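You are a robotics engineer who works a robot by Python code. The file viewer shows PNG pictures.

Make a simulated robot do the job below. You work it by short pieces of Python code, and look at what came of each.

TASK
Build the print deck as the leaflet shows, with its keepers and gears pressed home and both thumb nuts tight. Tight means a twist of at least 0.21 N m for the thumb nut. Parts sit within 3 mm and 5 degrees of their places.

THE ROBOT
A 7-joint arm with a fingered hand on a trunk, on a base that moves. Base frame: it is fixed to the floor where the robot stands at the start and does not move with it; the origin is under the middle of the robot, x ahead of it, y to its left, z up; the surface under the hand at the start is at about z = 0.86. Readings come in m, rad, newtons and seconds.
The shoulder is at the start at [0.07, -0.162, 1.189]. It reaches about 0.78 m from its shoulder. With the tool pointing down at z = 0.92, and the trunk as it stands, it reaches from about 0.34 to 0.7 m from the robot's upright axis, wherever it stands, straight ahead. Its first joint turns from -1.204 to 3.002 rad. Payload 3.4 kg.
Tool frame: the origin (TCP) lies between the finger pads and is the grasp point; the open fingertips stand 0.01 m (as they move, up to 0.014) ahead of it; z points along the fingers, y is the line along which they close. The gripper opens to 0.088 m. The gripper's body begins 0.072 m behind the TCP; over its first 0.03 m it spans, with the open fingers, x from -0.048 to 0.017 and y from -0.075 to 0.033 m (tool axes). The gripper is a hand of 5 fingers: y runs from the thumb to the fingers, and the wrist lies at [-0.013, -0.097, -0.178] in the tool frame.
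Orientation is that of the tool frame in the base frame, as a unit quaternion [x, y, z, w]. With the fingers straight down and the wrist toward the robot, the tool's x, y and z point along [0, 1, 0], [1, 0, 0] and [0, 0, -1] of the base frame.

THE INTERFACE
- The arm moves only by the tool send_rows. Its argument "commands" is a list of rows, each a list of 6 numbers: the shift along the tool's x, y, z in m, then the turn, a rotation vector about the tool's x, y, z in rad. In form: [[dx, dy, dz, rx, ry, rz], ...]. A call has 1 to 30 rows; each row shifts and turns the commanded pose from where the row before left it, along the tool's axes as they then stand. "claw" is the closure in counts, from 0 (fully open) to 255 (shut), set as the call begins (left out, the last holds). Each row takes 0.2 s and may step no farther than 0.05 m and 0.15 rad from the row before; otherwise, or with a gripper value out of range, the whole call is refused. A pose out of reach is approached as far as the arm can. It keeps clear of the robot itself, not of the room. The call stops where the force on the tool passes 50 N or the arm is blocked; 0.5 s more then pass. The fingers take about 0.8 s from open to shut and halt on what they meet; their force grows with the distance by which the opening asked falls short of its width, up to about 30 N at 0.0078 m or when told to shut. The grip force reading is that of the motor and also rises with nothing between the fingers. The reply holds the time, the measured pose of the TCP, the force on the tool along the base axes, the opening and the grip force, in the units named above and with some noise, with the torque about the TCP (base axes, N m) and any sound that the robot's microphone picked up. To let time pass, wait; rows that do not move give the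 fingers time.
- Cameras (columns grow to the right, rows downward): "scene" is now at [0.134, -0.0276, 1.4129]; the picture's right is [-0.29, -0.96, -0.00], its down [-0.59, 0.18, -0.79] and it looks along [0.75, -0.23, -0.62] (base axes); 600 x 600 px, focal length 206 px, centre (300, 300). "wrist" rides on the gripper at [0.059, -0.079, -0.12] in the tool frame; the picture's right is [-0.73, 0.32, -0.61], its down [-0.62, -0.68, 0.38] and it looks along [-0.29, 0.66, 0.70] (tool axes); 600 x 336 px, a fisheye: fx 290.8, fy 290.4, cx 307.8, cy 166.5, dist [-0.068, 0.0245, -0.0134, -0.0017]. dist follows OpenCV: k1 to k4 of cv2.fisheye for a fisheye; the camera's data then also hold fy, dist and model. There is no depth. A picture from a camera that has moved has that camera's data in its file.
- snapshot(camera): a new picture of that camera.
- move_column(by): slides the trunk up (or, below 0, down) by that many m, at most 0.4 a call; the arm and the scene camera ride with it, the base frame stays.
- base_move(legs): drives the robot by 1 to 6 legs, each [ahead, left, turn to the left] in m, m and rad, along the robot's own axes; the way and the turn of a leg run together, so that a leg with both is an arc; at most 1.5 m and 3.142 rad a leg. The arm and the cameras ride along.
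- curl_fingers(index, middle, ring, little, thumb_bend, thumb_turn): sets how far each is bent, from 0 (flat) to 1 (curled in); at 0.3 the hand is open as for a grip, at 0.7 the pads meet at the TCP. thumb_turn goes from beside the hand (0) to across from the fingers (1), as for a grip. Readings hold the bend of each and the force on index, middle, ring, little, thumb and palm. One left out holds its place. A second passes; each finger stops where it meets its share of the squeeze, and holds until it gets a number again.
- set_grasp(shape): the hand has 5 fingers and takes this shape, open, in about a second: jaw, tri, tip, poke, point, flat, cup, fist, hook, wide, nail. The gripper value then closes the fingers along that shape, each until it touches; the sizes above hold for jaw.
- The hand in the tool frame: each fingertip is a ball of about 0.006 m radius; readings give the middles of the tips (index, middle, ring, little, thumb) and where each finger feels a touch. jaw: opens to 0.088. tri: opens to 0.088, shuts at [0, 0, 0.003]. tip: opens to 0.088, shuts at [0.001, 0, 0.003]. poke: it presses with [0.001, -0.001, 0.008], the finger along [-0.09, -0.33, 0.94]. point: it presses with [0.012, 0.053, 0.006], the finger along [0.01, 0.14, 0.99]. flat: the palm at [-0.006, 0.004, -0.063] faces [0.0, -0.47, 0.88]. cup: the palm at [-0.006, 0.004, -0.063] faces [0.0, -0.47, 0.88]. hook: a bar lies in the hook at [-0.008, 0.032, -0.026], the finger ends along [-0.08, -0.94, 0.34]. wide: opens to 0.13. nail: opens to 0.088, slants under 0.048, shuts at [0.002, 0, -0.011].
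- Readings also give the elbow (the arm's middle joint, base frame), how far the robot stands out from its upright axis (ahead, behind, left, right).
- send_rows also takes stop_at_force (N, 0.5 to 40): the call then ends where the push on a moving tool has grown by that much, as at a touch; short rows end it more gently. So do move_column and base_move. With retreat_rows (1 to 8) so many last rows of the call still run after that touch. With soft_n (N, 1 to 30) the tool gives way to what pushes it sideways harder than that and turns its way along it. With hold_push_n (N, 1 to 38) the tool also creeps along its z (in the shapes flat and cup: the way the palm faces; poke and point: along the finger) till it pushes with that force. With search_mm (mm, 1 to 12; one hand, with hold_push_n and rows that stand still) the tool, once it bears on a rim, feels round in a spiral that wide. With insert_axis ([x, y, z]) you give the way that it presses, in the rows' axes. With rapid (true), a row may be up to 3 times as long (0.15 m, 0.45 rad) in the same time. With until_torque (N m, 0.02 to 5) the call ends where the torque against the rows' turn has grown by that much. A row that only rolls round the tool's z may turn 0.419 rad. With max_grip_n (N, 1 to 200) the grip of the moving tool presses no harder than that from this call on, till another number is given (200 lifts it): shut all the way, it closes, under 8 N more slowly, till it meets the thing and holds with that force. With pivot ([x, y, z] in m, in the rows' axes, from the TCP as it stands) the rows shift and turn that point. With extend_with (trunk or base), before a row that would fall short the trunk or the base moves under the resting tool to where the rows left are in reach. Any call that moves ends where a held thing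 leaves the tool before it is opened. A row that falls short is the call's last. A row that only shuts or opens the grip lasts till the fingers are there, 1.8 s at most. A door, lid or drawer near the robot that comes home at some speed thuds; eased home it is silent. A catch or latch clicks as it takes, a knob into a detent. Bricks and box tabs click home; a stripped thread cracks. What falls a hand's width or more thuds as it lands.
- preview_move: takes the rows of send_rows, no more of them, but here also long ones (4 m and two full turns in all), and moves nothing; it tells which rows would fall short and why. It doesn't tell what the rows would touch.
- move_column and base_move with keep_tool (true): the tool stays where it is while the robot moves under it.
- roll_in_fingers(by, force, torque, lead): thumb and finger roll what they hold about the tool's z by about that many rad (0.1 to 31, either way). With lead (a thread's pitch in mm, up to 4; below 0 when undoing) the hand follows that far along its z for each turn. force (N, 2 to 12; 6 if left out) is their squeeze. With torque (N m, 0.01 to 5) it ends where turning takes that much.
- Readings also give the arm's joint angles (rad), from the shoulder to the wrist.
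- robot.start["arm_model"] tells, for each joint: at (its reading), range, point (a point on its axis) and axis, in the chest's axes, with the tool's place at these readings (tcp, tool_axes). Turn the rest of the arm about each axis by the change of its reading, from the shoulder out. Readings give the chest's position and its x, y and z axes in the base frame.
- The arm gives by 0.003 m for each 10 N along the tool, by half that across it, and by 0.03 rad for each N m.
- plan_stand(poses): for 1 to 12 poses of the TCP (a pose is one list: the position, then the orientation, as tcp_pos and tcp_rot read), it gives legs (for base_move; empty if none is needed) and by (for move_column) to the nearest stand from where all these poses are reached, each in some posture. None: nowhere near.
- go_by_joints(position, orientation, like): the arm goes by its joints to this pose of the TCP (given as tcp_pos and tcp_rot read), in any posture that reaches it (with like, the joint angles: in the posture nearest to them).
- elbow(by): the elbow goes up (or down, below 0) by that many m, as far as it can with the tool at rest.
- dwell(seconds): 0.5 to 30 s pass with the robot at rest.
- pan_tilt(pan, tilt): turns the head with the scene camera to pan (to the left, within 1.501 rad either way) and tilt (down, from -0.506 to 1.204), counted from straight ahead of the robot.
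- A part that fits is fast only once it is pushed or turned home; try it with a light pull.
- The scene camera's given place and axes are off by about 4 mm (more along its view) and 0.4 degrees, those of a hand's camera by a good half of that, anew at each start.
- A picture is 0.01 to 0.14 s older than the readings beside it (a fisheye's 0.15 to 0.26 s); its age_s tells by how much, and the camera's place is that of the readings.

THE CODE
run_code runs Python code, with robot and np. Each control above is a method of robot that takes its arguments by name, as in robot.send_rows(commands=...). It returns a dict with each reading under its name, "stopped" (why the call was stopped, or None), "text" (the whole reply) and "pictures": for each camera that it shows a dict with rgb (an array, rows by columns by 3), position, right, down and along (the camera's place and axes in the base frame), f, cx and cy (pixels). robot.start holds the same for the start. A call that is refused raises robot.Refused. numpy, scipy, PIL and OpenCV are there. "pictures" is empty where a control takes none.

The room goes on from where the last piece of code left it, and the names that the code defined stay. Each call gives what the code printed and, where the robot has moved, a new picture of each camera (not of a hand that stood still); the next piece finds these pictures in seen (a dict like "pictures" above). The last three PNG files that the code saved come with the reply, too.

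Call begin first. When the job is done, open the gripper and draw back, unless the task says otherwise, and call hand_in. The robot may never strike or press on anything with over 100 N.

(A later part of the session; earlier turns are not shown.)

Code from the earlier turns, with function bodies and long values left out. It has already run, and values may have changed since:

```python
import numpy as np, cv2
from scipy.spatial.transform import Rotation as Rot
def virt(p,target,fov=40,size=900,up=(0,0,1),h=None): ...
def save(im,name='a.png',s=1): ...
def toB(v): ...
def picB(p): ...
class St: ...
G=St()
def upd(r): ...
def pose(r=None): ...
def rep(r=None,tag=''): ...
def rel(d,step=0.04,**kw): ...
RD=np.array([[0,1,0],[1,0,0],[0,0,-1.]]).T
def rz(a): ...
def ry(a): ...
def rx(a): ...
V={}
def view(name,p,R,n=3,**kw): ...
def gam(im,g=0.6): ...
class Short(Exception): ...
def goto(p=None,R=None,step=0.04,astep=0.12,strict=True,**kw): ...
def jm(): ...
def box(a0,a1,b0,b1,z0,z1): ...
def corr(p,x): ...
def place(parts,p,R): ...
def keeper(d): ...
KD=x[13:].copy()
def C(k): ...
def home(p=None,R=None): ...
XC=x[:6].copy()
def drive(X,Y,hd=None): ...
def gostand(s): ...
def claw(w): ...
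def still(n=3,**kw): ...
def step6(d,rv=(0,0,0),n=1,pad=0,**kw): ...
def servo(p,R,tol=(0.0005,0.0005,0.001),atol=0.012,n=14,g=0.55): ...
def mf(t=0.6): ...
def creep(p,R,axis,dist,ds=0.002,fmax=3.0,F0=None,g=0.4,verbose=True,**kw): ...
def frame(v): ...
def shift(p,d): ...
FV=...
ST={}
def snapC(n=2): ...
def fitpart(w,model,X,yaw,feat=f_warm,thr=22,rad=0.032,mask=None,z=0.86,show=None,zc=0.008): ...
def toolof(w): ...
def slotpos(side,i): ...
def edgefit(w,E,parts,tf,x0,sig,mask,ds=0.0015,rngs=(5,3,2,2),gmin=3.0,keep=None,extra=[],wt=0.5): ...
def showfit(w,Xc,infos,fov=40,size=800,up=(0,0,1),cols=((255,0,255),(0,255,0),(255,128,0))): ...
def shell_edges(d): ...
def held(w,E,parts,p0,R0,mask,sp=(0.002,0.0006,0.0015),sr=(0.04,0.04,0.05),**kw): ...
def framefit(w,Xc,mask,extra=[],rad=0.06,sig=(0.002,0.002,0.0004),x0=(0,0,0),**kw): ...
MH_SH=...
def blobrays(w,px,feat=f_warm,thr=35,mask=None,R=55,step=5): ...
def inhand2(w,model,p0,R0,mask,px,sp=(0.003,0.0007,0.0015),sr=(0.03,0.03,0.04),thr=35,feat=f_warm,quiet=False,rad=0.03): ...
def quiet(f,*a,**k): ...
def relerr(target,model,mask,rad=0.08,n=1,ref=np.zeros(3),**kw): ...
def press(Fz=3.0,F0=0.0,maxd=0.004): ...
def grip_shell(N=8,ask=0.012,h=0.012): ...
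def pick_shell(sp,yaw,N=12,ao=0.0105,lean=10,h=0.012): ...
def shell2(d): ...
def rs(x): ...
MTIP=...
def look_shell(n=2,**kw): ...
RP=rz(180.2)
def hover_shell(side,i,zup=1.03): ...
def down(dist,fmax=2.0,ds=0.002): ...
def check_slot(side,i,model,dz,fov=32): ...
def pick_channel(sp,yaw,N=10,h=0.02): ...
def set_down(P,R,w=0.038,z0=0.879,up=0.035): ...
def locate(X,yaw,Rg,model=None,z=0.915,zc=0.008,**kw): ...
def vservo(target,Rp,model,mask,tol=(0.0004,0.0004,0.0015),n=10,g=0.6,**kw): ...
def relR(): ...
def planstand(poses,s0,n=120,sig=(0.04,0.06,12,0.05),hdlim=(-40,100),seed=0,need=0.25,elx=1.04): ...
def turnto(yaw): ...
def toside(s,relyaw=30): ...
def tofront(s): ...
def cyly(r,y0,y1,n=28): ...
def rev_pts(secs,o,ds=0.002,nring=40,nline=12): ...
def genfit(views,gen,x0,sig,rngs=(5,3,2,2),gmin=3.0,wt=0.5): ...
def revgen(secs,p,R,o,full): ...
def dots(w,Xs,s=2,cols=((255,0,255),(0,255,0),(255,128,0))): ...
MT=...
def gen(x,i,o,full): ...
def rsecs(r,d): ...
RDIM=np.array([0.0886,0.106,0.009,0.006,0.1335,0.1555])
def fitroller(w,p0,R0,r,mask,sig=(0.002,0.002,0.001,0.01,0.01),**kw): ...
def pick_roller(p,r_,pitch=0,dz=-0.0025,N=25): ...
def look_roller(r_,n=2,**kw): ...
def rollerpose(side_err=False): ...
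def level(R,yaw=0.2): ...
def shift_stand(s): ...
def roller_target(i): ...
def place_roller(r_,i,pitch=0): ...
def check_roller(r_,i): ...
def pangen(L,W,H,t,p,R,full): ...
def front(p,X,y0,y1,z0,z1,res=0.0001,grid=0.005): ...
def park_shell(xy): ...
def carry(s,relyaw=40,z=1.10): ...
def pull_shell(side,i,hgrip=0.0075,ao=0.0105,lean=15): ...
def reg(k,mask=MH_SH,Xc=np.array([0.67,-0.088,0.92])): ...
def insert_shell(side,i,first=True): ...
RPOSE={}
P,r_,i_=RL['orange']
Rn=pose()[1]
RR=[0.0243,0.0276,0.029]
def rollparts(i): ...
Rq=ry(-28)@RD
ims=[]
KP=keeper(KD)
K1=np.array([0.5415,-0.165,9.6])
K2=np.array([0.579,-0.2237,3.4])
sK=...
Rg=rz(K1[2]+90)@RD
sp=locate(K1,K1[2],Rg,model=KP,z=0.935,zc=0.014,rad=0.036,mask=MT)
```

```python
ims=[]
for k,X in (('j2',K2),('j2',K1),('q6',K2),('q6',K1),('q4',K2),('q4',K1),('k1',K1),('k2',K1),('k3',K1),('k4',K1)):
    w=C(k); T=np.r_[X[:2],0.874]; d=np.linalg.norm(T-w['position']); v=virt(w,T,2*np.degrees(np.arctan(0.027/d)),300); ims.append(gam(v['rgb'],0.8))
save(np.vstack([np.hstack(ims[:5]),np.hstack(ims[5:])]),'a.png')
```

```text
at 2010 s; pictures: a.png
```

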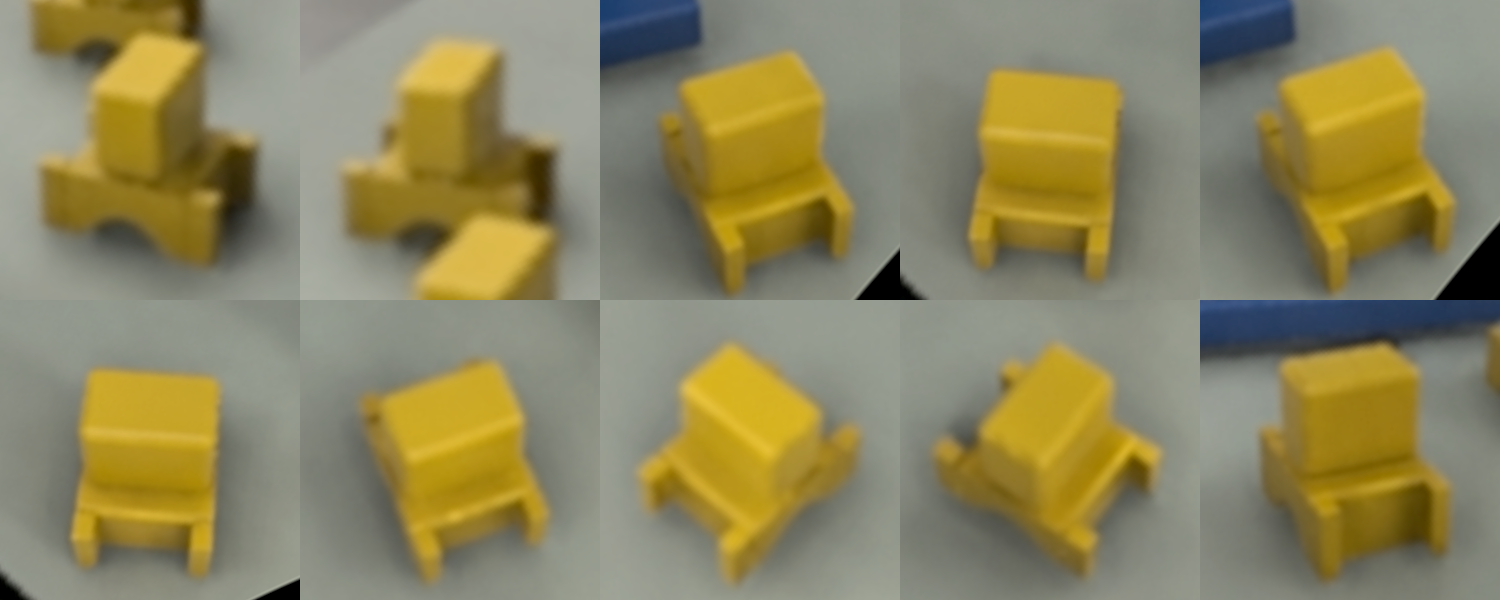

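```python
def pick_keeper(sp,yaw,N=14,lean=12,hg=0.0215,h=0.012):
    Rs=rz(yaw+90); Rg=rz(yaw)@rx(-lean)@RD; G.RS=Rg.T@Rs
    tip=np.array([0.0008,0,0.003])
    still(3,claw=claw(0.034))
    P=np.r_[sp[:2],0.86+hg]-Rg@tip
    goto(P+[0,0,0.022],Rg,step=0.02); servo(P+[0,0,0.022],Rg,tol=(.001,.001,.002),n=4)
    w=snapC(2); s2,e=fitpart(w,KP,sp,sp[2],zc=0.014,rad=0.036,mask=MT); G.imloc=G.im; tp,tR=toolof(w)
    print('refit',np.round(s2,4),'res %.2f'%e,'tips',G.last['fingertips'])
    if e<0.6 and np.linalg.norm(s2[:2]-sp[:2])<0.003: P[:2]+=(s2[:2]-sp[:2])*0.7
    s,F=creep(P+[0,0,0.022],Rg,[0,0,-1],0.022,ds=0.005,fmax=1.5,verbose=1,g=0.3)
    if s<0.020: raise Short('touched early')
    servo(P,Rg,tol=(.0008,.0008,.0012),n=4)
    still(8,claw=255,max_grip_n=N); still(2); rep(); print(G.last['fingertips'])
    G.p0=tip+G.RS@[0,0,-hg]
    rel([0,0,h],step=0.004); F=mf(); rep()
def look_keeper(n=2,**kw):
    w=snapC(n); G.hp,G.hR=inhand2(w,KP,G.p0,G.RS,MTIP,(280,232),sp=(0.002,0.0007,0.0015),sr=(0.04,0.1,0.06),rad=0.036,**kw); return w
pick_keeper(sp,sp[2]+90)
w=look_keeper(); save(np.hstack([G.imloc,G.im]),'a.png')
```

```text
refit [ 0.5403 -0.1647  9.0744] res 0.25 tips [[-0.0007, 0.023, 0.0027], [-0.0065, -0.0026, -0.039], [-0.0209, -0.0057, -0.0463], [-0.0316, -0.0069, -0.0527], [-0.0004, -0.0238, 0.002]]
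   d [ -2.5   1.  -21.9] F [-0.  -0.1 -0.2]
 t=2023 p [ 0.5409 -0.1651  0.8841] F [ 0.7 -0.5  0.4] T [-0.02 -0.04 -0.01] w 0.0174 ff [12.1, 0.0, 0.0, 0.1, 12.1, 0.0] stop: None 
[[-0.0003, 0.0144, 0.0024], [-0.0067, -0.0026, -0.0494], [-0.021, -0.0041, -0.0548], [-0.031, -0.0057, -0.0586], [-0.0002, -0.0152, 0.0015]]
 t=2025 p [ 0.5407 -0.1661  0.896 ] F [-0.7  0.1 -0.1] T [0.02 0.01 0.03] w 0.0174 ff [12.0, 0.0, 0.1, 0.1, 12.1, 0.1] stop: None 
in hand: p [ 5.5  0.7 23.2] rot [-1.1 -2.   1. ] res 0.31 n 135
at 2025 s; pictures: scene, wrist, a.png
```

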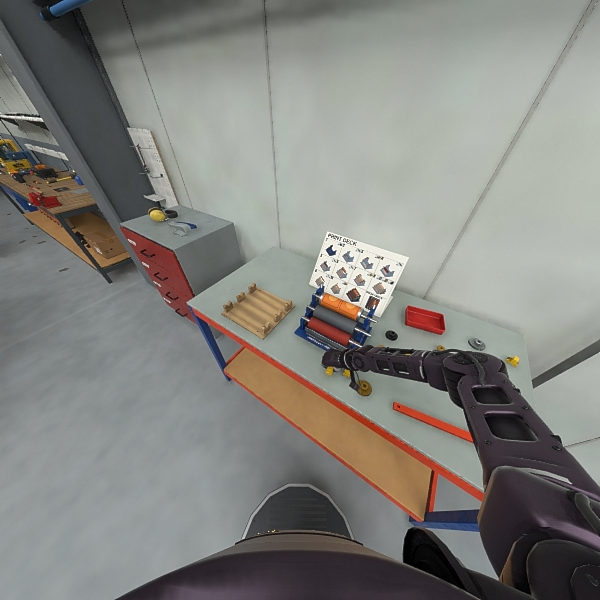

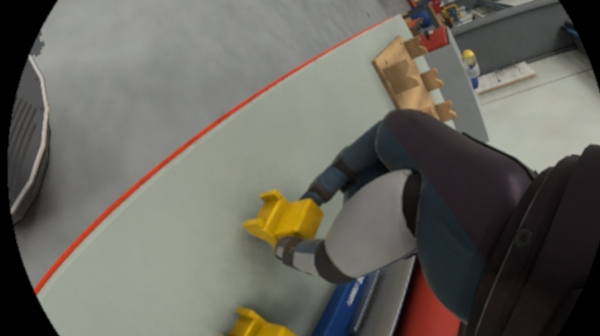

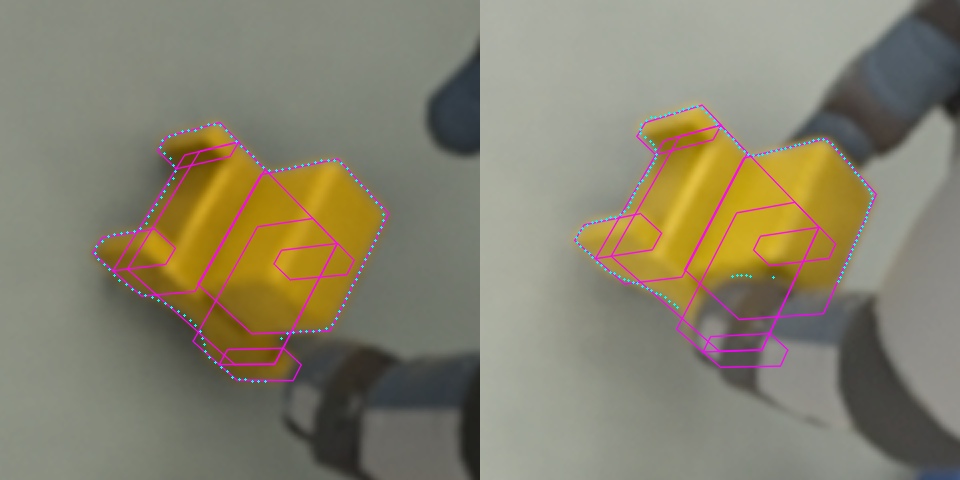

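```python
def relerr(target,model,mask,rad=0.08,n=1,ref=np.zeros(3),**kw):
    w=snapC(n); tp,tR=toolof(w); ex=place(place(model,G.hp,G.hR),tp,tR)
    near=[P for P in G.placed if np.linalg.norm(np.clip(target,P.min(0),P.max(0))-target)<rad+0.03]
    dx,inf=quiet(framefit,w,target,mask,extra=ex+near,rad=rad,sig=(0.0015,0.0015,0.0006),**kw)
    G.w,G.inf,G.ex,G.dx=w,inf,ex,dx
    return target+dx-(tp+tR@(G.hp+G.hR@ref)),tR@G.hR
for sd in 'LR':
    for i in range(3): G.placed+=place([box(-0.0166,0.0166,-0.0116,0.0116,0,0.0138)],slotpos(sd,i)+[0,0,-0.030],RP)
def hover_keeper(side,i,zup=1.09):
    S0=slotpos(side,i); R=RP@G.hR.T; p=S0+[0,0,0.014]-R@G.hp
    p0=pose()[0]; zup=max(zup,p[2]+0.03,p0[2])
    goto(np.r_[p0[:2],zup],step=0.03); goto(np.r_[p[:2],zup],R,step=0.03,astep=0.1); goto(p,R,step=0.02); jm()
    look_keeper(2); G.im0=G.im
    ok=vservo(S0+[0,0,0.004],RP,KP,MH_SH,tol=(0.0004,0.0004,0.002))
    G.im1=showfit(G.w,S0+[0.01,0,0.005],[G.inf],36,480)
    return S0
carry(ST['L'],relyaw=55); rep()
S0=hover_keeper('L',0); save(np.hstack([G.im0,G.im1]),'a.png'); rep()
```

```text
q [ 1.527  1.014 -1.85   1.932  1.166 -0.644  0.077] margin 0.58 stand [ 0.164 -0.082 33.403  1.371]
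 t=2032 p [0.6745 0.0592 1.1014] F [-0.7 -0.5 -0.1] T [0.01 0.   0.03] w 0.0165 ff [13.1, 0.0, 0.1, 0.0, 13.0, 0.0] stop: None 
q [ 1.255  0.965 -1.899  1.702  1.154 -0.386 -0.119] margin 0.39 stand [ 0.164 -0.082 33.403  1.371]
in hand: p [ 5.3  0.5 23.1] rot [ 0.4 -2.2 -0.1] res 0.43 n 175
  it 0 err mm [-1.8  1.8 -8.4] deg [ 1.6  0.3 -1. ] shift [-0.2  0.2  0.5] res 0.35 n 143
  it 5 err mm [ 0.1  0.5 -0.1] deg [-0.1  0.  -0. ] shift [-0.6  0.6  1. ] res 0.44 n 135
 t=2042 p [0.674  0.0306 0.9702] F [-0.5  0.7  0. ] T [-0.01  0.01 -0.01] w 0.0165 ff [12.7, 0.0, 0.0, 0.0, 12.6, 0.1] stop: None
at 2042 s; pictures: scene, wrist, a.png
```

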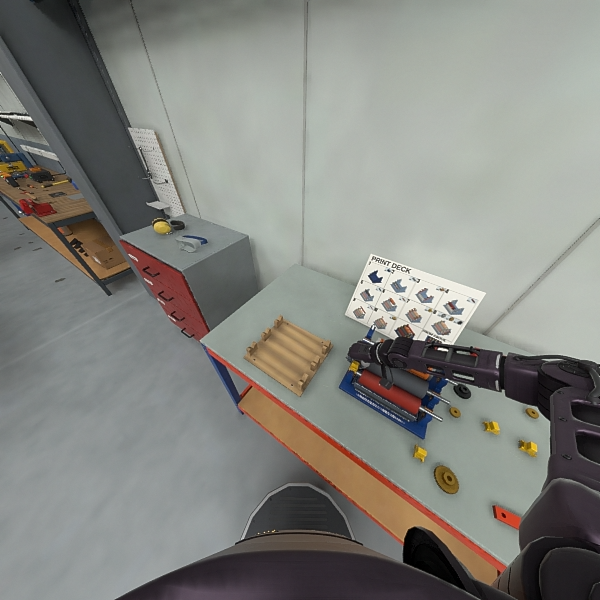

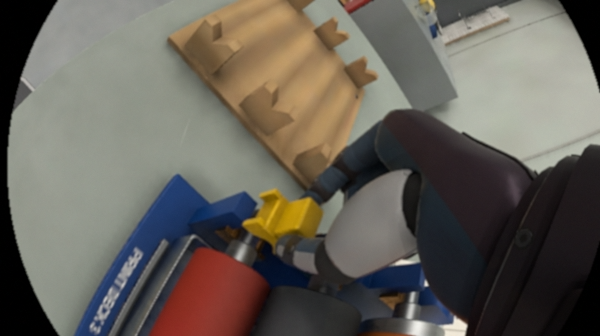

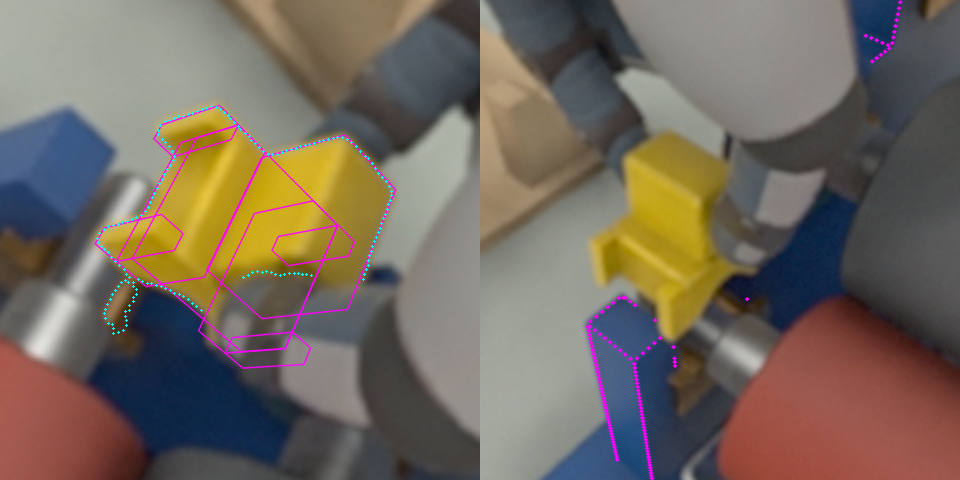

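```python
def f_yel(im): im=im.astype(np.float32); return im[...,1]-im[...,2]-0.6*np.maximum(im[...,0]-im[...,1]-30,0)
def look_keeper(n=2,**kw):
    w=snapC(n); G.hp,G.hR=inhand2(w,KP,G.p0,G.RS,MTIP,(280,222),sp=(0.002,0.0007,0.0015),sr=(0.04,0.1,0.06),rad=0.036,feat=f_yel,thr=62,**kw); return w
look_keeper(2); G.im0=G.im
vservo(S0+[0,0,0.004],RP,KP,MH_SH,tol=(0.0004,0.0004,0.002))
d,F,st=down(0.021,fmax=3.5)
e,Rn=relerr(S0+[0,0,-0.016],KP,MH_SH); print(e*1000)
look_keeper(2); e,Rn=relerr(S0+[0,0,-0.016],KP,MH_SH); print(e*1000)
save(np.hstack([G.im0,G.im,showfit(G.w,S0+[0.01,0,0.0],[G.inf],30,480)]),'a.png')
```

```text
in hand: p [ 5.6  0.8 23.1] rot [-0.4 -2.8  2. ] res 0.42 n 161
  it 0 err mm [0.5 0.2 0. ] deg [-1.3  0.7  1.9] shift [-0.7  0.5  1. ] res 0.40 n 129
  it 5 err mm [ 0.1 -0.5 -0.1] deg [-0.2 -0.2  0.1] shift [-1.6  0.5  0.8] res 0.36 n 148
  down 9.0 of 21.0 mm F [ 0.5  1.2 -0.2] T [ 0.04 -0.02 -0.01] [13.6, 0.0, 0.0, 0.0, 12.1, 0.0] stopped in row 6: the force on the tool  []
[  0.7565   0.9762 -13.293 ]
in hand: p [ 4.8  1.  23.4] rot [ 0.2 -4.8  2.8] res 0.41 n 164
[ -0.0903   0.7267 -13.0925]
at 2053 s; pictures: scene, wrist, a.png
```

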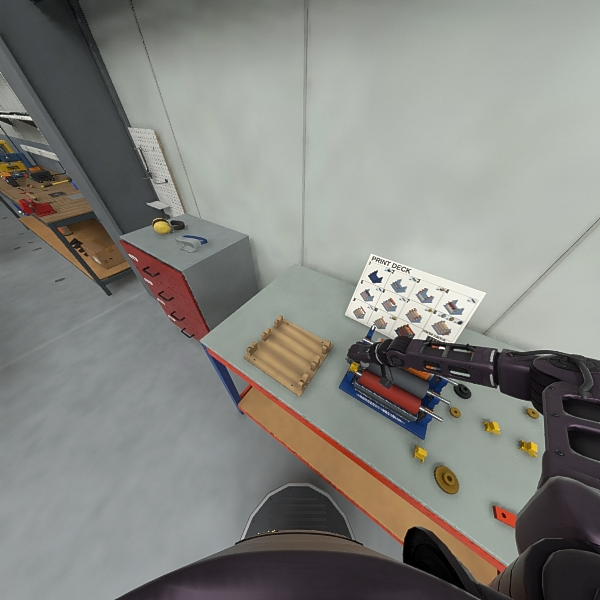

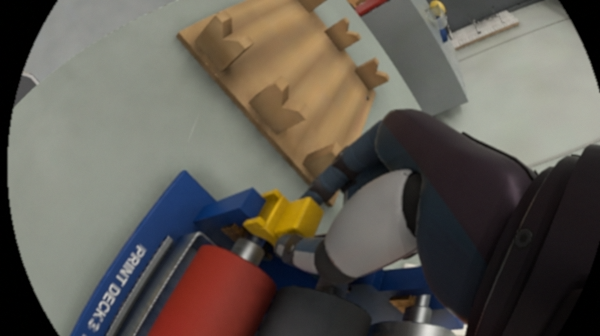

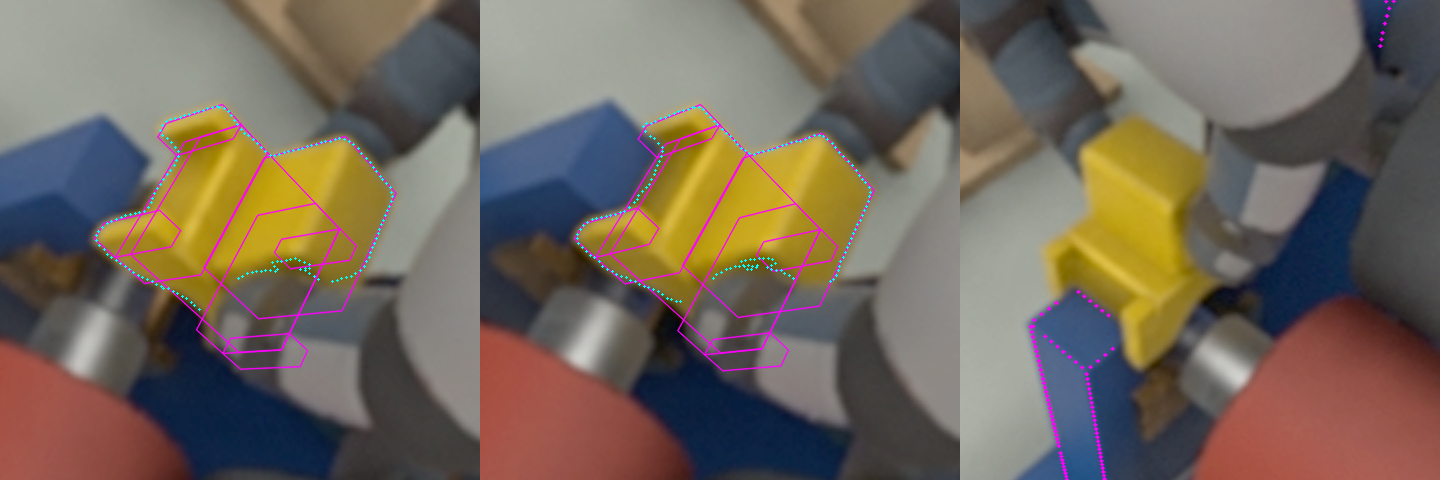

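```python
step6([0,0.0005,0])
for k in range(3):
    e,Rn=relerr(S0+[0,0,-0.016],KP,MH_SH); print(np.round(e*1000,1))
    if e[2]>-0.001: break
    d,F,st=down(-e[2]+0.001,fmax=4)
    if F[2]>1.5: break
look_keeper(2); e,Rn=relerr(S0+[0,0,-0.016],KP,MH_SH); print(e*1000)
save(np.hstack([G.im,showfit(G.w,S0+[0.01,0,0.0],[G.inf],30,480)]),'a.png')
```

```text
[ -0.6  -0.8 -11.4]
  down 12.8 of 12.4 mm F [0.5 1.5 0.3] T [ 0.01 -0.06 -0.02] [13.6, 0.1, 0.0, 0.1, 12.5, 0.0]  []
[-0.4 -0.2 -0.5]
in hand: p [ 3.7  1.1 23.9] rot [ 0.7 -6.7  4.2] res 1.24 n 160
[-1.5026 -0.1949 -0.136 ]
at 2058 s; pictures: scene, wrist, a.png
```

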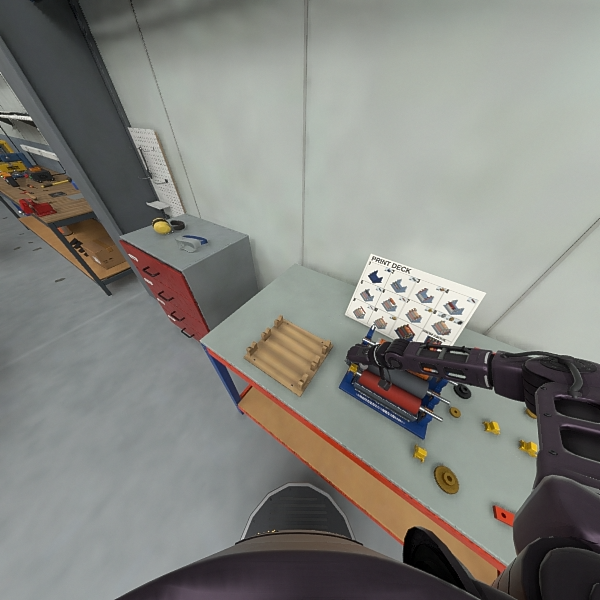

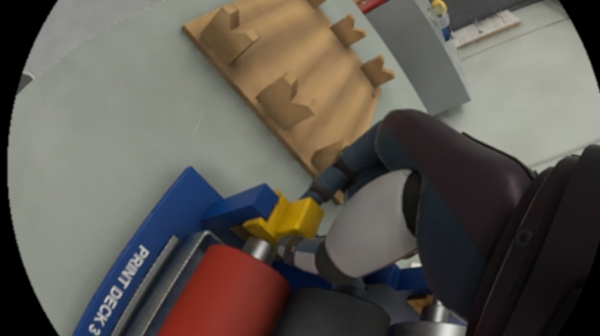

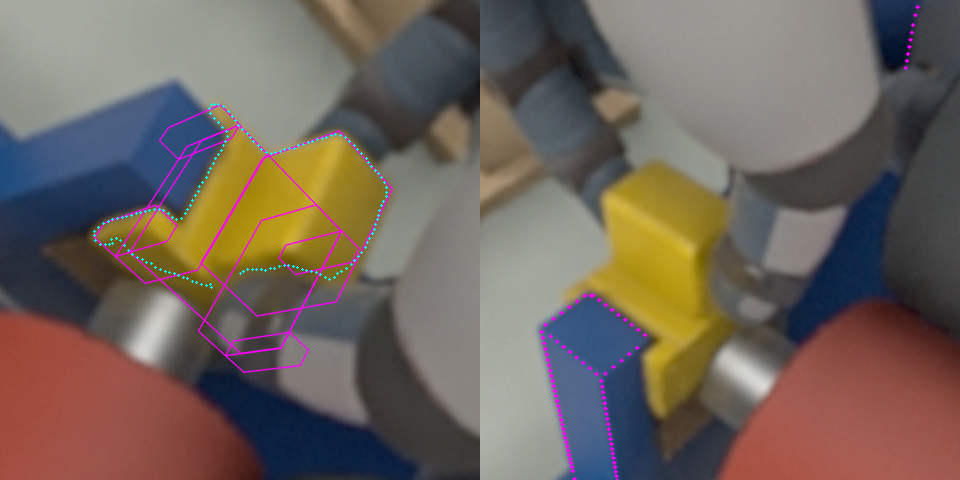

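```python
def snd(r=None):
    r=r or G.last; return [l for l in r['text'].split('\n') if 'heard' in l.lower() or 'sound' in l.lower() or 'click' in l.lower()]
z0=pose()[0][2]
for k in range(10):
    r=step6([0,0,-0.0008],n=1,pad=3); F=toB(r.get('mean force',r['contact_force']))
    print(k,'dz %.1f'%((pose()[0][2]-z0)*1000),np.round(F,1),r['finger forces'],r['fingertips'][0],snd(r))
    if F[2]>8: break
print(G.last['text'])
```

```text
0 dz -0.2 [0.3 0.7 1.4] [13.6, 0.0, 0.1, 0.0, 12.7, 0.0] [-0.0003, 0.0144, 0.0024] []
1 dz -0.1 [0.6 0.3 4.3] [13.6, 0.0, 0.0, 0.1, 13.3, 0.0] [-0.0003, 0.0144, 0.0024] ['heard: snap']
2 dz -0.1 [0.5 0.5 3.9] [13.6, 0.0, 0.2, 0.0, 13.1, 0.0] [-0.0003, 0.0144, 0.0024] []
3 dz -0.3 [0.6 0.1 5.1] [13.6, 0.1, 0.0, 0.0, 13.4, 0.0] [-0.0003, 0.0144, 0.0024] []
4 dz -0.5 [ 0.2 -0.3  6.8] [13.6, 0.1, 0.0, 0.1, 13.8, 0.0] [-0.0003, 0.0144, 0.0024] []
5 dz -0.6 [-0.1 -0.   7.3] [13.6, 0.0, 0.0, 0.0, 14.0, 0.1] [-0.0003, 0.0144, 0.0024] []
6 dz -1.2 [ 0.1 -0.5  9.1] [13.6, 0.1, 0.0, 0.0, 14.2, 0.0] [-0.0003, 0.0144, 0.0024] []
clock: 2064.3
tcp_pos: [0.6464, -0.195, 0.9487]
tcp_rot: [0.152, 0.985, -0.016, 0.078]
contact_force: [-0.5, 0.0, 9.7]
mean force: [-0.05, -0.54, 9.13]
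torque: [0.07, -0.02, -0.01]
gripper_width: 0.0166
finger_force: 14.0
shape: tip
bend: [0.62, 1.0, 1.0, 1.0, 0.62, 1.0]
finger forces: [13.6, 0.1, 0.0, 0.0, 14.2, 0.0]
fingertips: [[-0.0003, 0.0144, 0.0024], [-0.0067, -0.0026, -0.0494], [-0.0224, -0.0042, -0.0557], [-0.031, -0.0057, -0.0586], [0.0003, -0.014, 0.0017]]
touch: [[-0.0004, 0.0112, 0.0029], -, -, -, [-0.0002, -0.0106, 0.0019]]
joint angles: [1.206, 0.913, -1.93, 1.595, 1.251, -0.288, -0.229]
elbow: [0.4778, -0.4472, 1.286]
joints allow a turn about the tool's z of: [0.0, 0.0]
trunk travel left (down, up): [-0.858, 0.082]
robot x, y, heading: [0.1272, -0.1324, 0.243]
stands out: [0.532, 0.261, 0.261, 0.463]
chest position: [0.1291, -0.1341, 1.3727]
chest axes: [[0.9705, 0.2412, 0.0005], [-0.2412, 0.9705, 0.0016], [-0.0001, -0.0017, 1.0]]
head pan, tilt: [0.0, 0.75]
at 2064 s; pictures: scene, wrist
```

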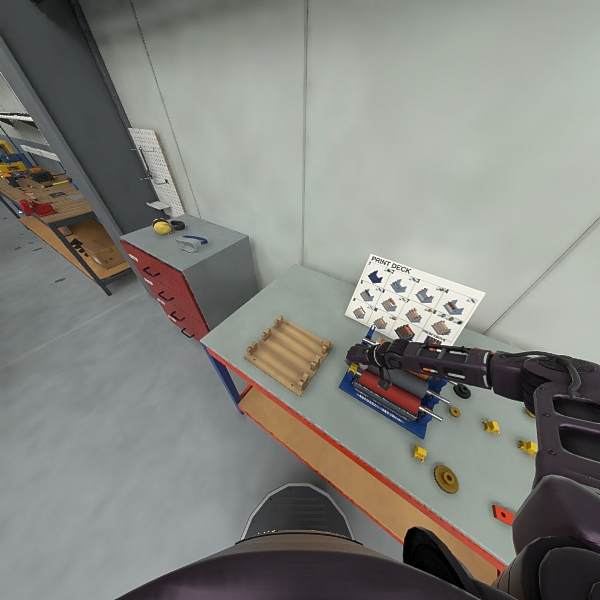

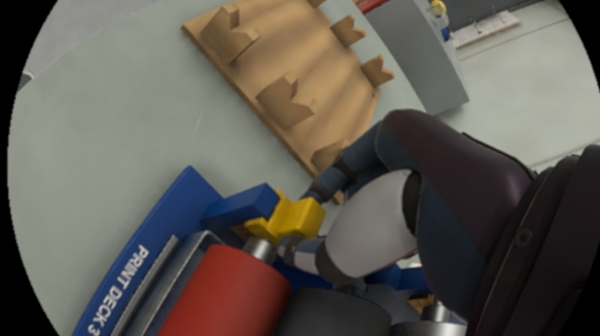

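```python
def pulltest(ax=(0,0,1),Fp=2.0,n=14,ds=0.0008):
    ax=np.array(ax,float); p0=pose()[0]; log=[]
    for k in range(n):
        r=step6(ax*ds,n=1,pad=3); F=toB(r.get('mean force',r['contact_force'])); log.append((round(float((pose()[0]-p0)@ax*1000),1),round(float(F@ax),1)))
        if snd(r): print(snd(r))
        if F@ax<-Fp or (pose()[0]-p0)@ax>0.004: break
    print('pull',log); return F@ax<-Fp
ok=pulltest(); print(ok)
if ok:
    step6([0,0,-0.001]); still(5,claw=claw(0.034)); rep(); rel([0,0,0.05],step=0.012)
    goto(S0+[0.02,-0.01,0.115],rz(80)@RD,strict=False)
    im=check_slot('L',0,KP,-0.016,24); save(im,'a.png')
```

```text
pull [(0.0, 7.8), (0.0, 7.3), (0.3, 5.3), (0.5, 3.9), (0.5, 4.0), (0.2, 2.3), (0.2, 2.5), (0.6, -0.1), (2.4, -2.5)]
True
 t=2075 p [0.6754 0.0328 0.9511] F [-1.4  2.7  0.5] T [-0.04  0.01 -0.03] w 0.032 ff [0.1, 0.0, 0.0, 0.1, 2.2, 0.0] stop: None 
frame shift [0.14 0.79 0.52] sd [0.15 0.18 0.43] res 0.38 n 305
at 2078 s; pictures: scene, wrist, a.png
```

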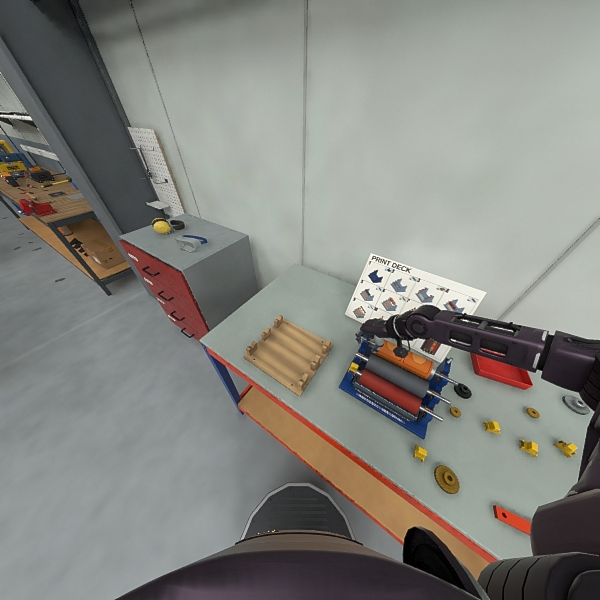

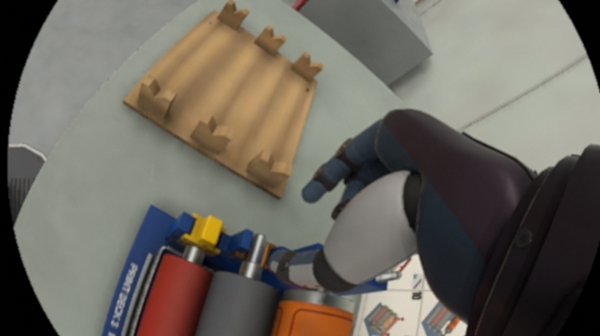

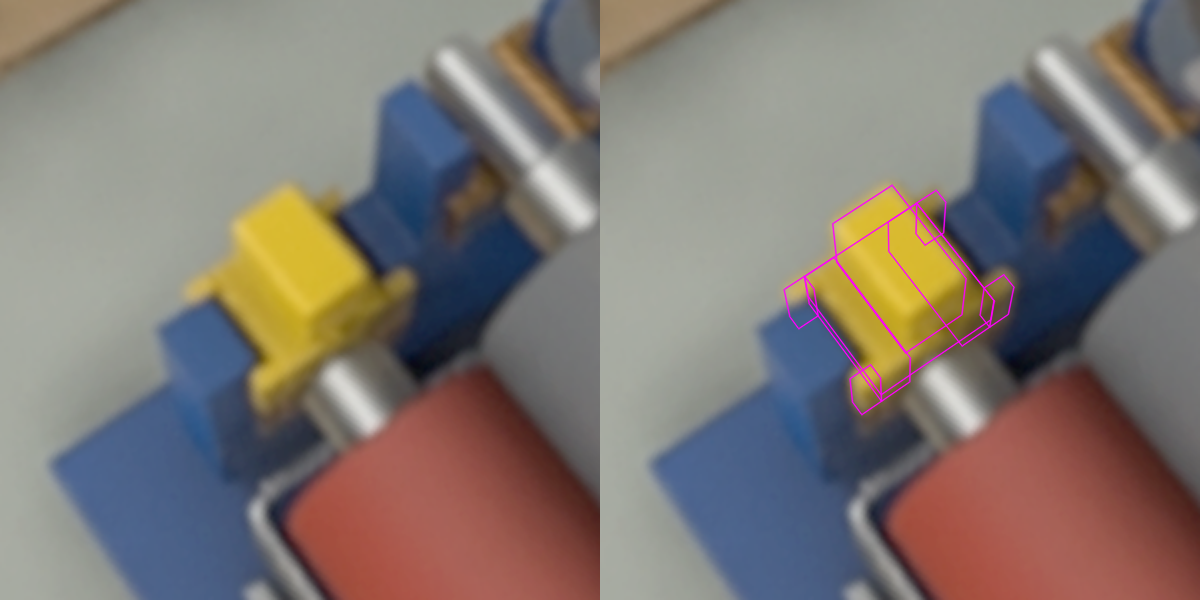

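```python
G.placed+=place(KP,slotpos('L',0)+[0,0,-0.016],RP)
def fetch_keeper(K,s,relyaw=55,**kw):
    carry(s,relyaw=relyaw); Rg=rz(K[2]+90)@RD
    goto(np.r_[K[:2],1.06],Rg)
    sp=locate(K,K[2],Rg,model=KP,z=0.935,zc=0.014,rad=0.036,mask=MT); jm()
    pick_keeper(sp,sp[2]+90,**kw)
    w=look_keeper(); save(np.hstack([G.imloc,G.im]),'b.png'); assert G.res<0.6
    G.hpK,G.hRK=G.hp,G.hR
fetch_keeper(K2,sK+[0.03,-0.05,0,0])
carry(ST['L']+np.array([0.01,0,0,0.02]),relyaw=55); rep()
S0=hover_keeper('L',1); save(np.hstack([G.im0,G.im1]),'a.png'); rep()
```

```text
q [ 1.524  0.998 -1.822  1.799  1.607 -0.663 -0.222] margin 0.66 stand [ 0.078 -0.406 33.117  1.388]
located [ 0.5777 -0.2227  3.1155] res 0.28
q [ 1.056  0.66  -1.691  1.208  1.838 -0.483 -0.808] margin 0.48 stand [ 0.078 -0.405 33.117  1.388]
refit [ 0.5787 -0.2215  2.5682] res 0.35 tips [[-0.0002, 0.0227, 0.0038], [-0.0076, -0.0028, -0.0395], [-0.0212, -0.0064, -0.0468], [-0.0312, -0.0059, -0.0525], [-0.0006, -0.024, 0.003]]
   d [  1.3   1.7 -24.2] F [-0.1 -0.2  0.2]
 t=2101 p [ 0.5786 -0.2217  0.8837] F [ 0.5 -0.   0.8] T [-0.03 -0.02 -0.01] w 0.0167 ff [13.0, 0.0, 0.0, 0.0, 13.0, 0.1] stop: None 
[[0.0001, 0.0124, 0.0033], [-0.0069, -0.0022, -0.0487], [-0.0203, -0.0044, -0.0552], [-0.031, -0.0045, -0.0587], [0.0002, -0.0162, 0.0026]]
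 t=2102 p [ 0.5797 -0.2231  0.8957] F [ 0.2 -0.  -0.8] T [0.01 0.01 0.  ] w 0.0167 ff [13.0, 0.0, 0.1, 0.0, 13.0, 0.0] stop: None 
in hand: p [ 6.6  0.4 22.8] rot [-1.2 -1.5  0.1] res 0.41 n 141
q [ 1.405  1.026 -1.761  1.925  1.11  -0.649  0.065] margin 0.59 stand [ 0.172 -0.086 33.232  1.389]
 t=2109 p [0.68   0.0491 1.1007] F [ 0.9 -0.3  0.2] T [-0.02  0.   -0.03] w 0.0157 ff [12.7, 0.0, 0.0, 0.0, 12.7, 0.0] stop: None 
q [ 1.265  0.942 -1.826  1.58   1.403 -0.433 -0.37 ] margin 0.43 stand [ 0.172 -0.085 33.232  1.391]
in hand: p [ 5.9  0.5 23.7] rot [ 0.6 -2.2 -0.8] res 0.44 n 155
  it 0 err mm [-3.8  1.5 -9.5] deg [ 2.2  0.6 -0.7] shift [-0.5  0.9  0.9] res 0.47 n 149
  it 4 err mm [-0.1  0.4  0.2] deg [0.1 0.3 0.3] shift [-1.3  2.4  1. ] res 0.47 n 139
 t=2118 p [0.7192 0.0317 1.004 ] F [0.4 0.7 0. ] T [-0.02  0.02 -0.01] w 0.0175 ff [13.0, 0.1, 0.0, 0.1, 13.1, 0.1] stop: None
at 2118 s; pictures: scene, wrist, b.png, a.png
```

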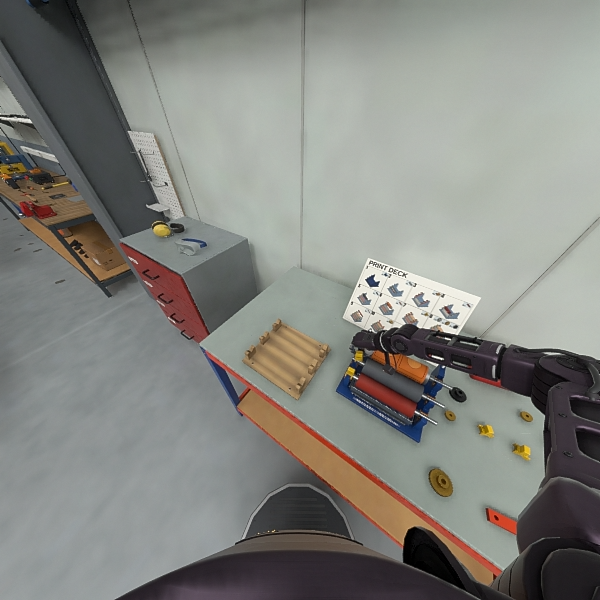

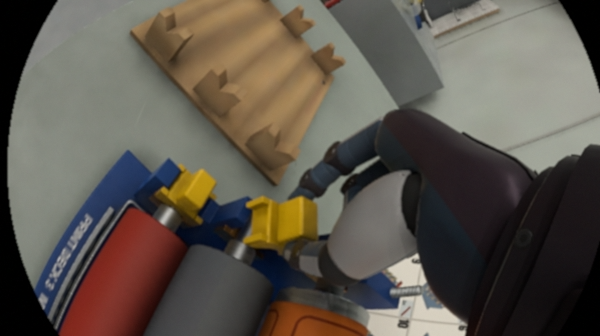

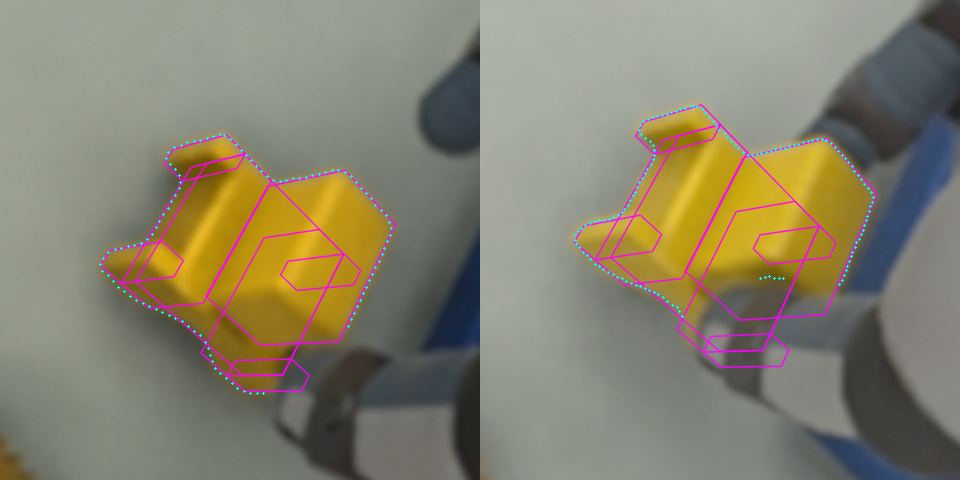

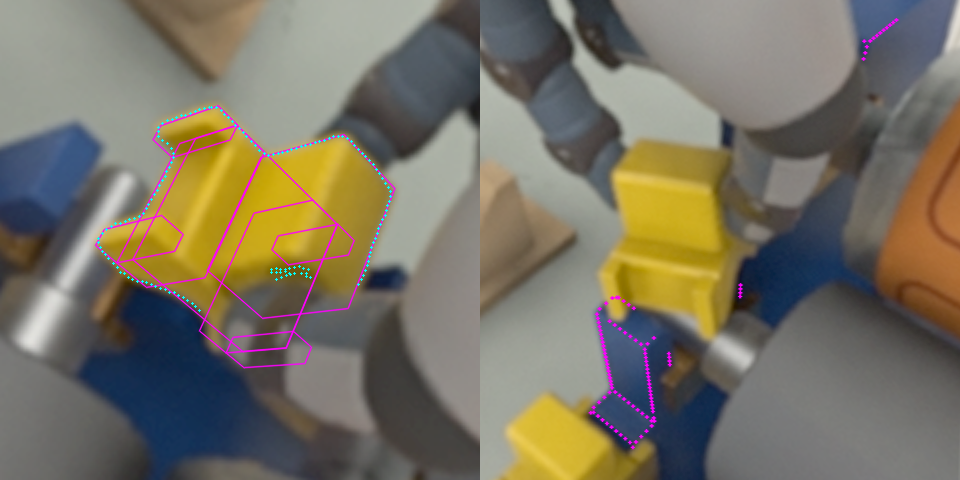

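```python
print(G.last['fingertips'],G.last['touch'],G.last['bend'])
w=G.w
hp,hR=inhand2(w,KP,G.p0,G.RS,MTIP,(285,222),sp=(0.004,0.003,0.003),sr=(0.2,0.2,0.5),rad=0.036,feat=f_yel,thr=62); im1=G.im
w2=corr(picB(seen['wrist']),XC)
hp,hR=inhand2(w2,KP,G.p0,G.RS,MTIP,(285,222),sp=(0.004,0.003,0.003),sr=(0.2,0.2,0.5),rad=0.036,feat=f_yel,thr=62)
save(np.hstack([im1,G.im]),'a.png')
```

```text
[[0.0066, 0.0126, 0.0041], [-0.0069, -0.0022, -0.0487], [-0.0203, -0.0044, -0.0552], [-0.031, -0.0045, -0.0587], [-0.0028, -0.0141, 0.0025]] [[0.0055, 0.0105, 0.0026], None, None, None, [-0.0023, -0.0107, 0.0018]] [0.63, 1.0, 1.0, 1.0, 0.61, 1.0]
in hand: p [ 6.5 -2.1 23.5] rot [  1.9  -0.3 -23. ] res 0.30 n 156
in hand: p [ 6.5 -0.3 25. ] rot [ -0.2   1.2 -25.6] res 0.41 n 167
at 2118 s; pictures: a.png
```

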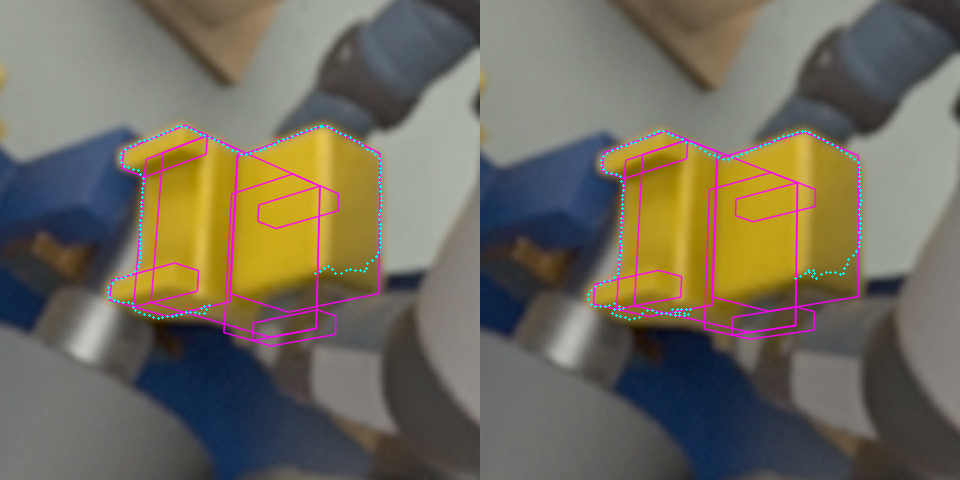

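```python
for N in (9,9,7):
    r=still(3,claw=255,max_grip_n=N); print(N,r['fingertips'][0],r['fingertips'][4],r['touch'][0],r['touch'][4],r['finger forces'],r['gripper_width'])
w=snapC(1)
hp,hR=inhand2(w,KP,G.p0,G.RS,MTIP,(285,222),sp=(0.004,0.001,0.003),sr=(0.2,0.2,0.5),rad=0.036,feat=f_yel,thr=62); save(G.im,'a.png')
```

```text
9 [0.0011, 0.0145, 0.0042] [0.0024, -0.0156, 0.0022] [0.0006, 0.0107, 0.0035] [0.0018, -0.0108, 0.0022] [8.5, 0.0, 0.0, 0.1, 8.6, 0.1] 0.0167
9 [0.0011, 0.0145, 0.0042] [0.0006, -0.0156, 0.0015] [-0.0002, 0.0105, 0.0037] [0.0008, -0.0111, 0.0022] [8.2, 0.1, 0.0, 0.0, 8.3, 0.0] 0.0166
7 [0.0004, 0.0122, 0.004] [-0.0003, -0.0162, 0.0022] [0.0004, 0.0098, 0.0028] [-0.0004, -0.0125, 0.003] [7.3, 0.0, 0.0, 0.1, 7.2, 0.0] 0.0174
in hand: p [ 6.4  0.1 23. ] rot [-1.2 -2.1 -0.1] res 0.39 n 154
at 2121 s; pictures: scene, wrist, a.png
```

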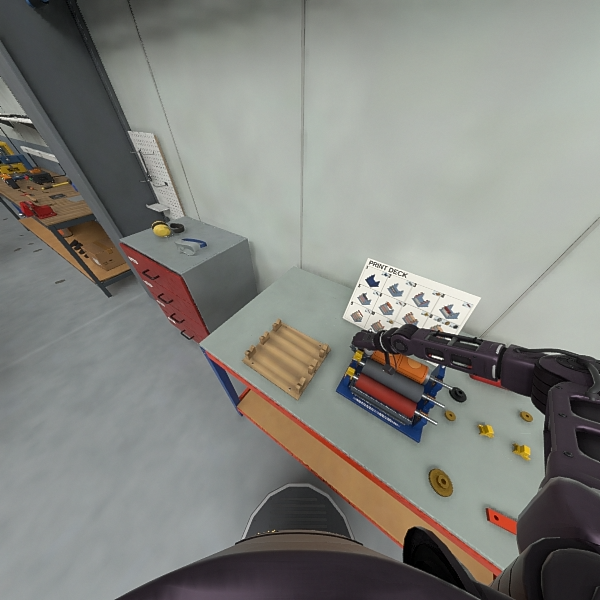

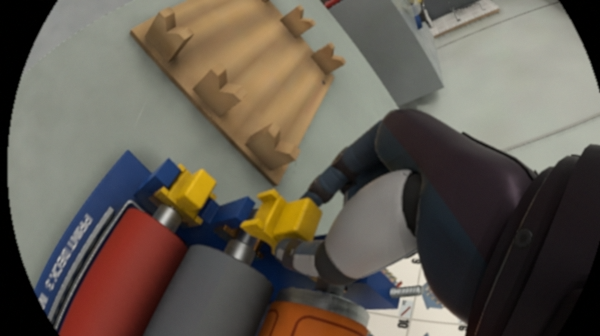

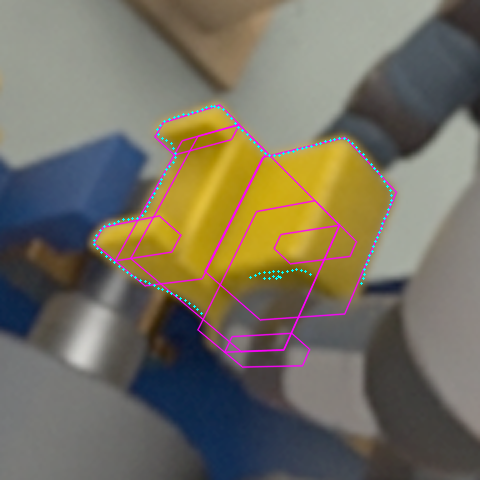

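```python
def seat_keeper(side,i):
    S0=slotpos(side,i); G.sounds=[]
    for tr in range(3):
        look_keeper(2); G.im0=G.im; assert G.res<0.6
        vservo(S0+[0,0,0.004],RP,KP,MH_SH,tol=(0.0004,0.0004,0.002))
        for k in range(5):
            e,Rn=relerr(S0+[0,0,-0.016],KP,MH_SH); print('  to go',np.round(e*1000,1))
            if e[2]>-0.0022: break
            if k: step6(np.r_[np.clip(e[:2]*0.6,-0.0006,0.0006),0])
            d,F,st=down(-e[2]-0.001,fmax=3.5); G.sounds+=snd()
            if F[2]>1.5: e,Rn=relerr(S0+[0,0,-0.016],KP,MH_SH); print('  held at',np.round(e*1000,1)); break
        if e[2]>-0.004: break
        rel([0,0,0.004-(-e[2]-0.016)+0.002])
    else: raise Short('not in')
    still(2,claw=255,max_grip_n=11)
    z0=pose()[0][2]; log=[]
    for k in range(14):
        r=step6([0,0,-0.0008],n=1,pad=3); F=toB(r.get('mean force',r['contact_force'])); G.sounds+=snd(r)
        log.append((round(float(pose()[0][2]-z0)*1000,1),round(float(F[2]),1),snd(r)))
        if F[2]>7.5 or (G.sounds and F[2]>5.5): break
    print('press',log,G.sounds)
    step6([0,0,max(0,F[2]-1)*0.0005],pad=2)
    ok=pulltest(Fp=1.3,ds=0.0006)
    if not ok: raise Short('loose')
    step6([0,0,-0.0012],pad=1); still(5,claw=claw(0.031)); rep(); rel([0,0,0.05],step=0.012)
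    goto(S0+[0.02,-0.01,0.115],rz(80)@RD,strict=False)
    im=check_slot(side,i,KP,-0.016,24); save(im,'a.png')
    G.placed+=place(KP,S0+[0,0,-0.016],RP)
still(2,claw=255,max_grip_n=8)
seat_keeper('L',1)
```

```text
in hand: p [ 6.4 -0.2 23.7] rot [ 0.5 -1.8 -0.6] res 0.40 n 150
  it 0 err mm [0.4 1.  0.3] deg [-0.  -0.1  0.5] shift [-1.3  2.4  1.1] res 0.48 n 146
  it 2 err mm [-0.2 -0.1  0.2] deg [-0.1 -0.1  0.6] shift [-0.3  0.8  1.1] res 0.41 n 145
  to go [  0.   -0.2 -19.9]
  down 6.1 of 18.9 mm F [ 1.  -0.2  1.8] T [-0.03  0.03  0.03] [7.7, 0.0, 0.1, 0.0, 7.5, 0.0] stopped in row 6: the force on the tool  []
  held at [ -0.1  -0.6 -12.6]
in hand: p [ 7.2  0.  23.2] rot [-1.2 -1.1 -0.4] res 0.38 n 140
  it 0 err mm [ 2.1 -0.4 -2. ] deg [-1.8 -0.8  0.4] shift [-1.6  0.6  1.3] res 0.48 n 146
  it 2 err mm [-0.3 -0.3  0.4] deg [-0.4  0.   0.1] shift [-0.2  0.7  0.4] res 0.40 n 148
  to go [ -0.4  -0.1 -19.8]
  down 19.3 of 18.8 mm F [0.8 1.  0.3] T [ 0.   -0.01 -0.01] [8.3, 0.0, 0.0, 0.1, 7.0, 0.1]  []
  to go [-0.2 -0.6 -0.2]
press [(-0.3, 0.2, []), (-1.4, 0.4, []), (-1.7, 1.2, []), (-1.8, 2.0, []), (-1.8, 4.3, ['heard: snap']), (-0.9, 5.4, []), (-0.9, 5.3, []), (-1.3, 7.4, [])] ['heard: snap']
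pull [(-0.1, 2.9), (0.2, 3.0), (0.2, 2.2), (-0.8, 0.2), (-0.8, 0.6), (-0.4, -1.6)]
 t=2153 p [0.7182 0.0332 0.9836] F [-0.3  0.8  0.3] T [-0.    0.01  0.01] w 0.03 ff [0.1, 0.0, 0.0, 0.0, 0.4, 0.1] stop: None 
frame shift [0.86 0.36 0.61] sd [0.1  0.15 0.38] res 0.46 n 415
at 2156 s; pictures: scene, wrist, a.png
```

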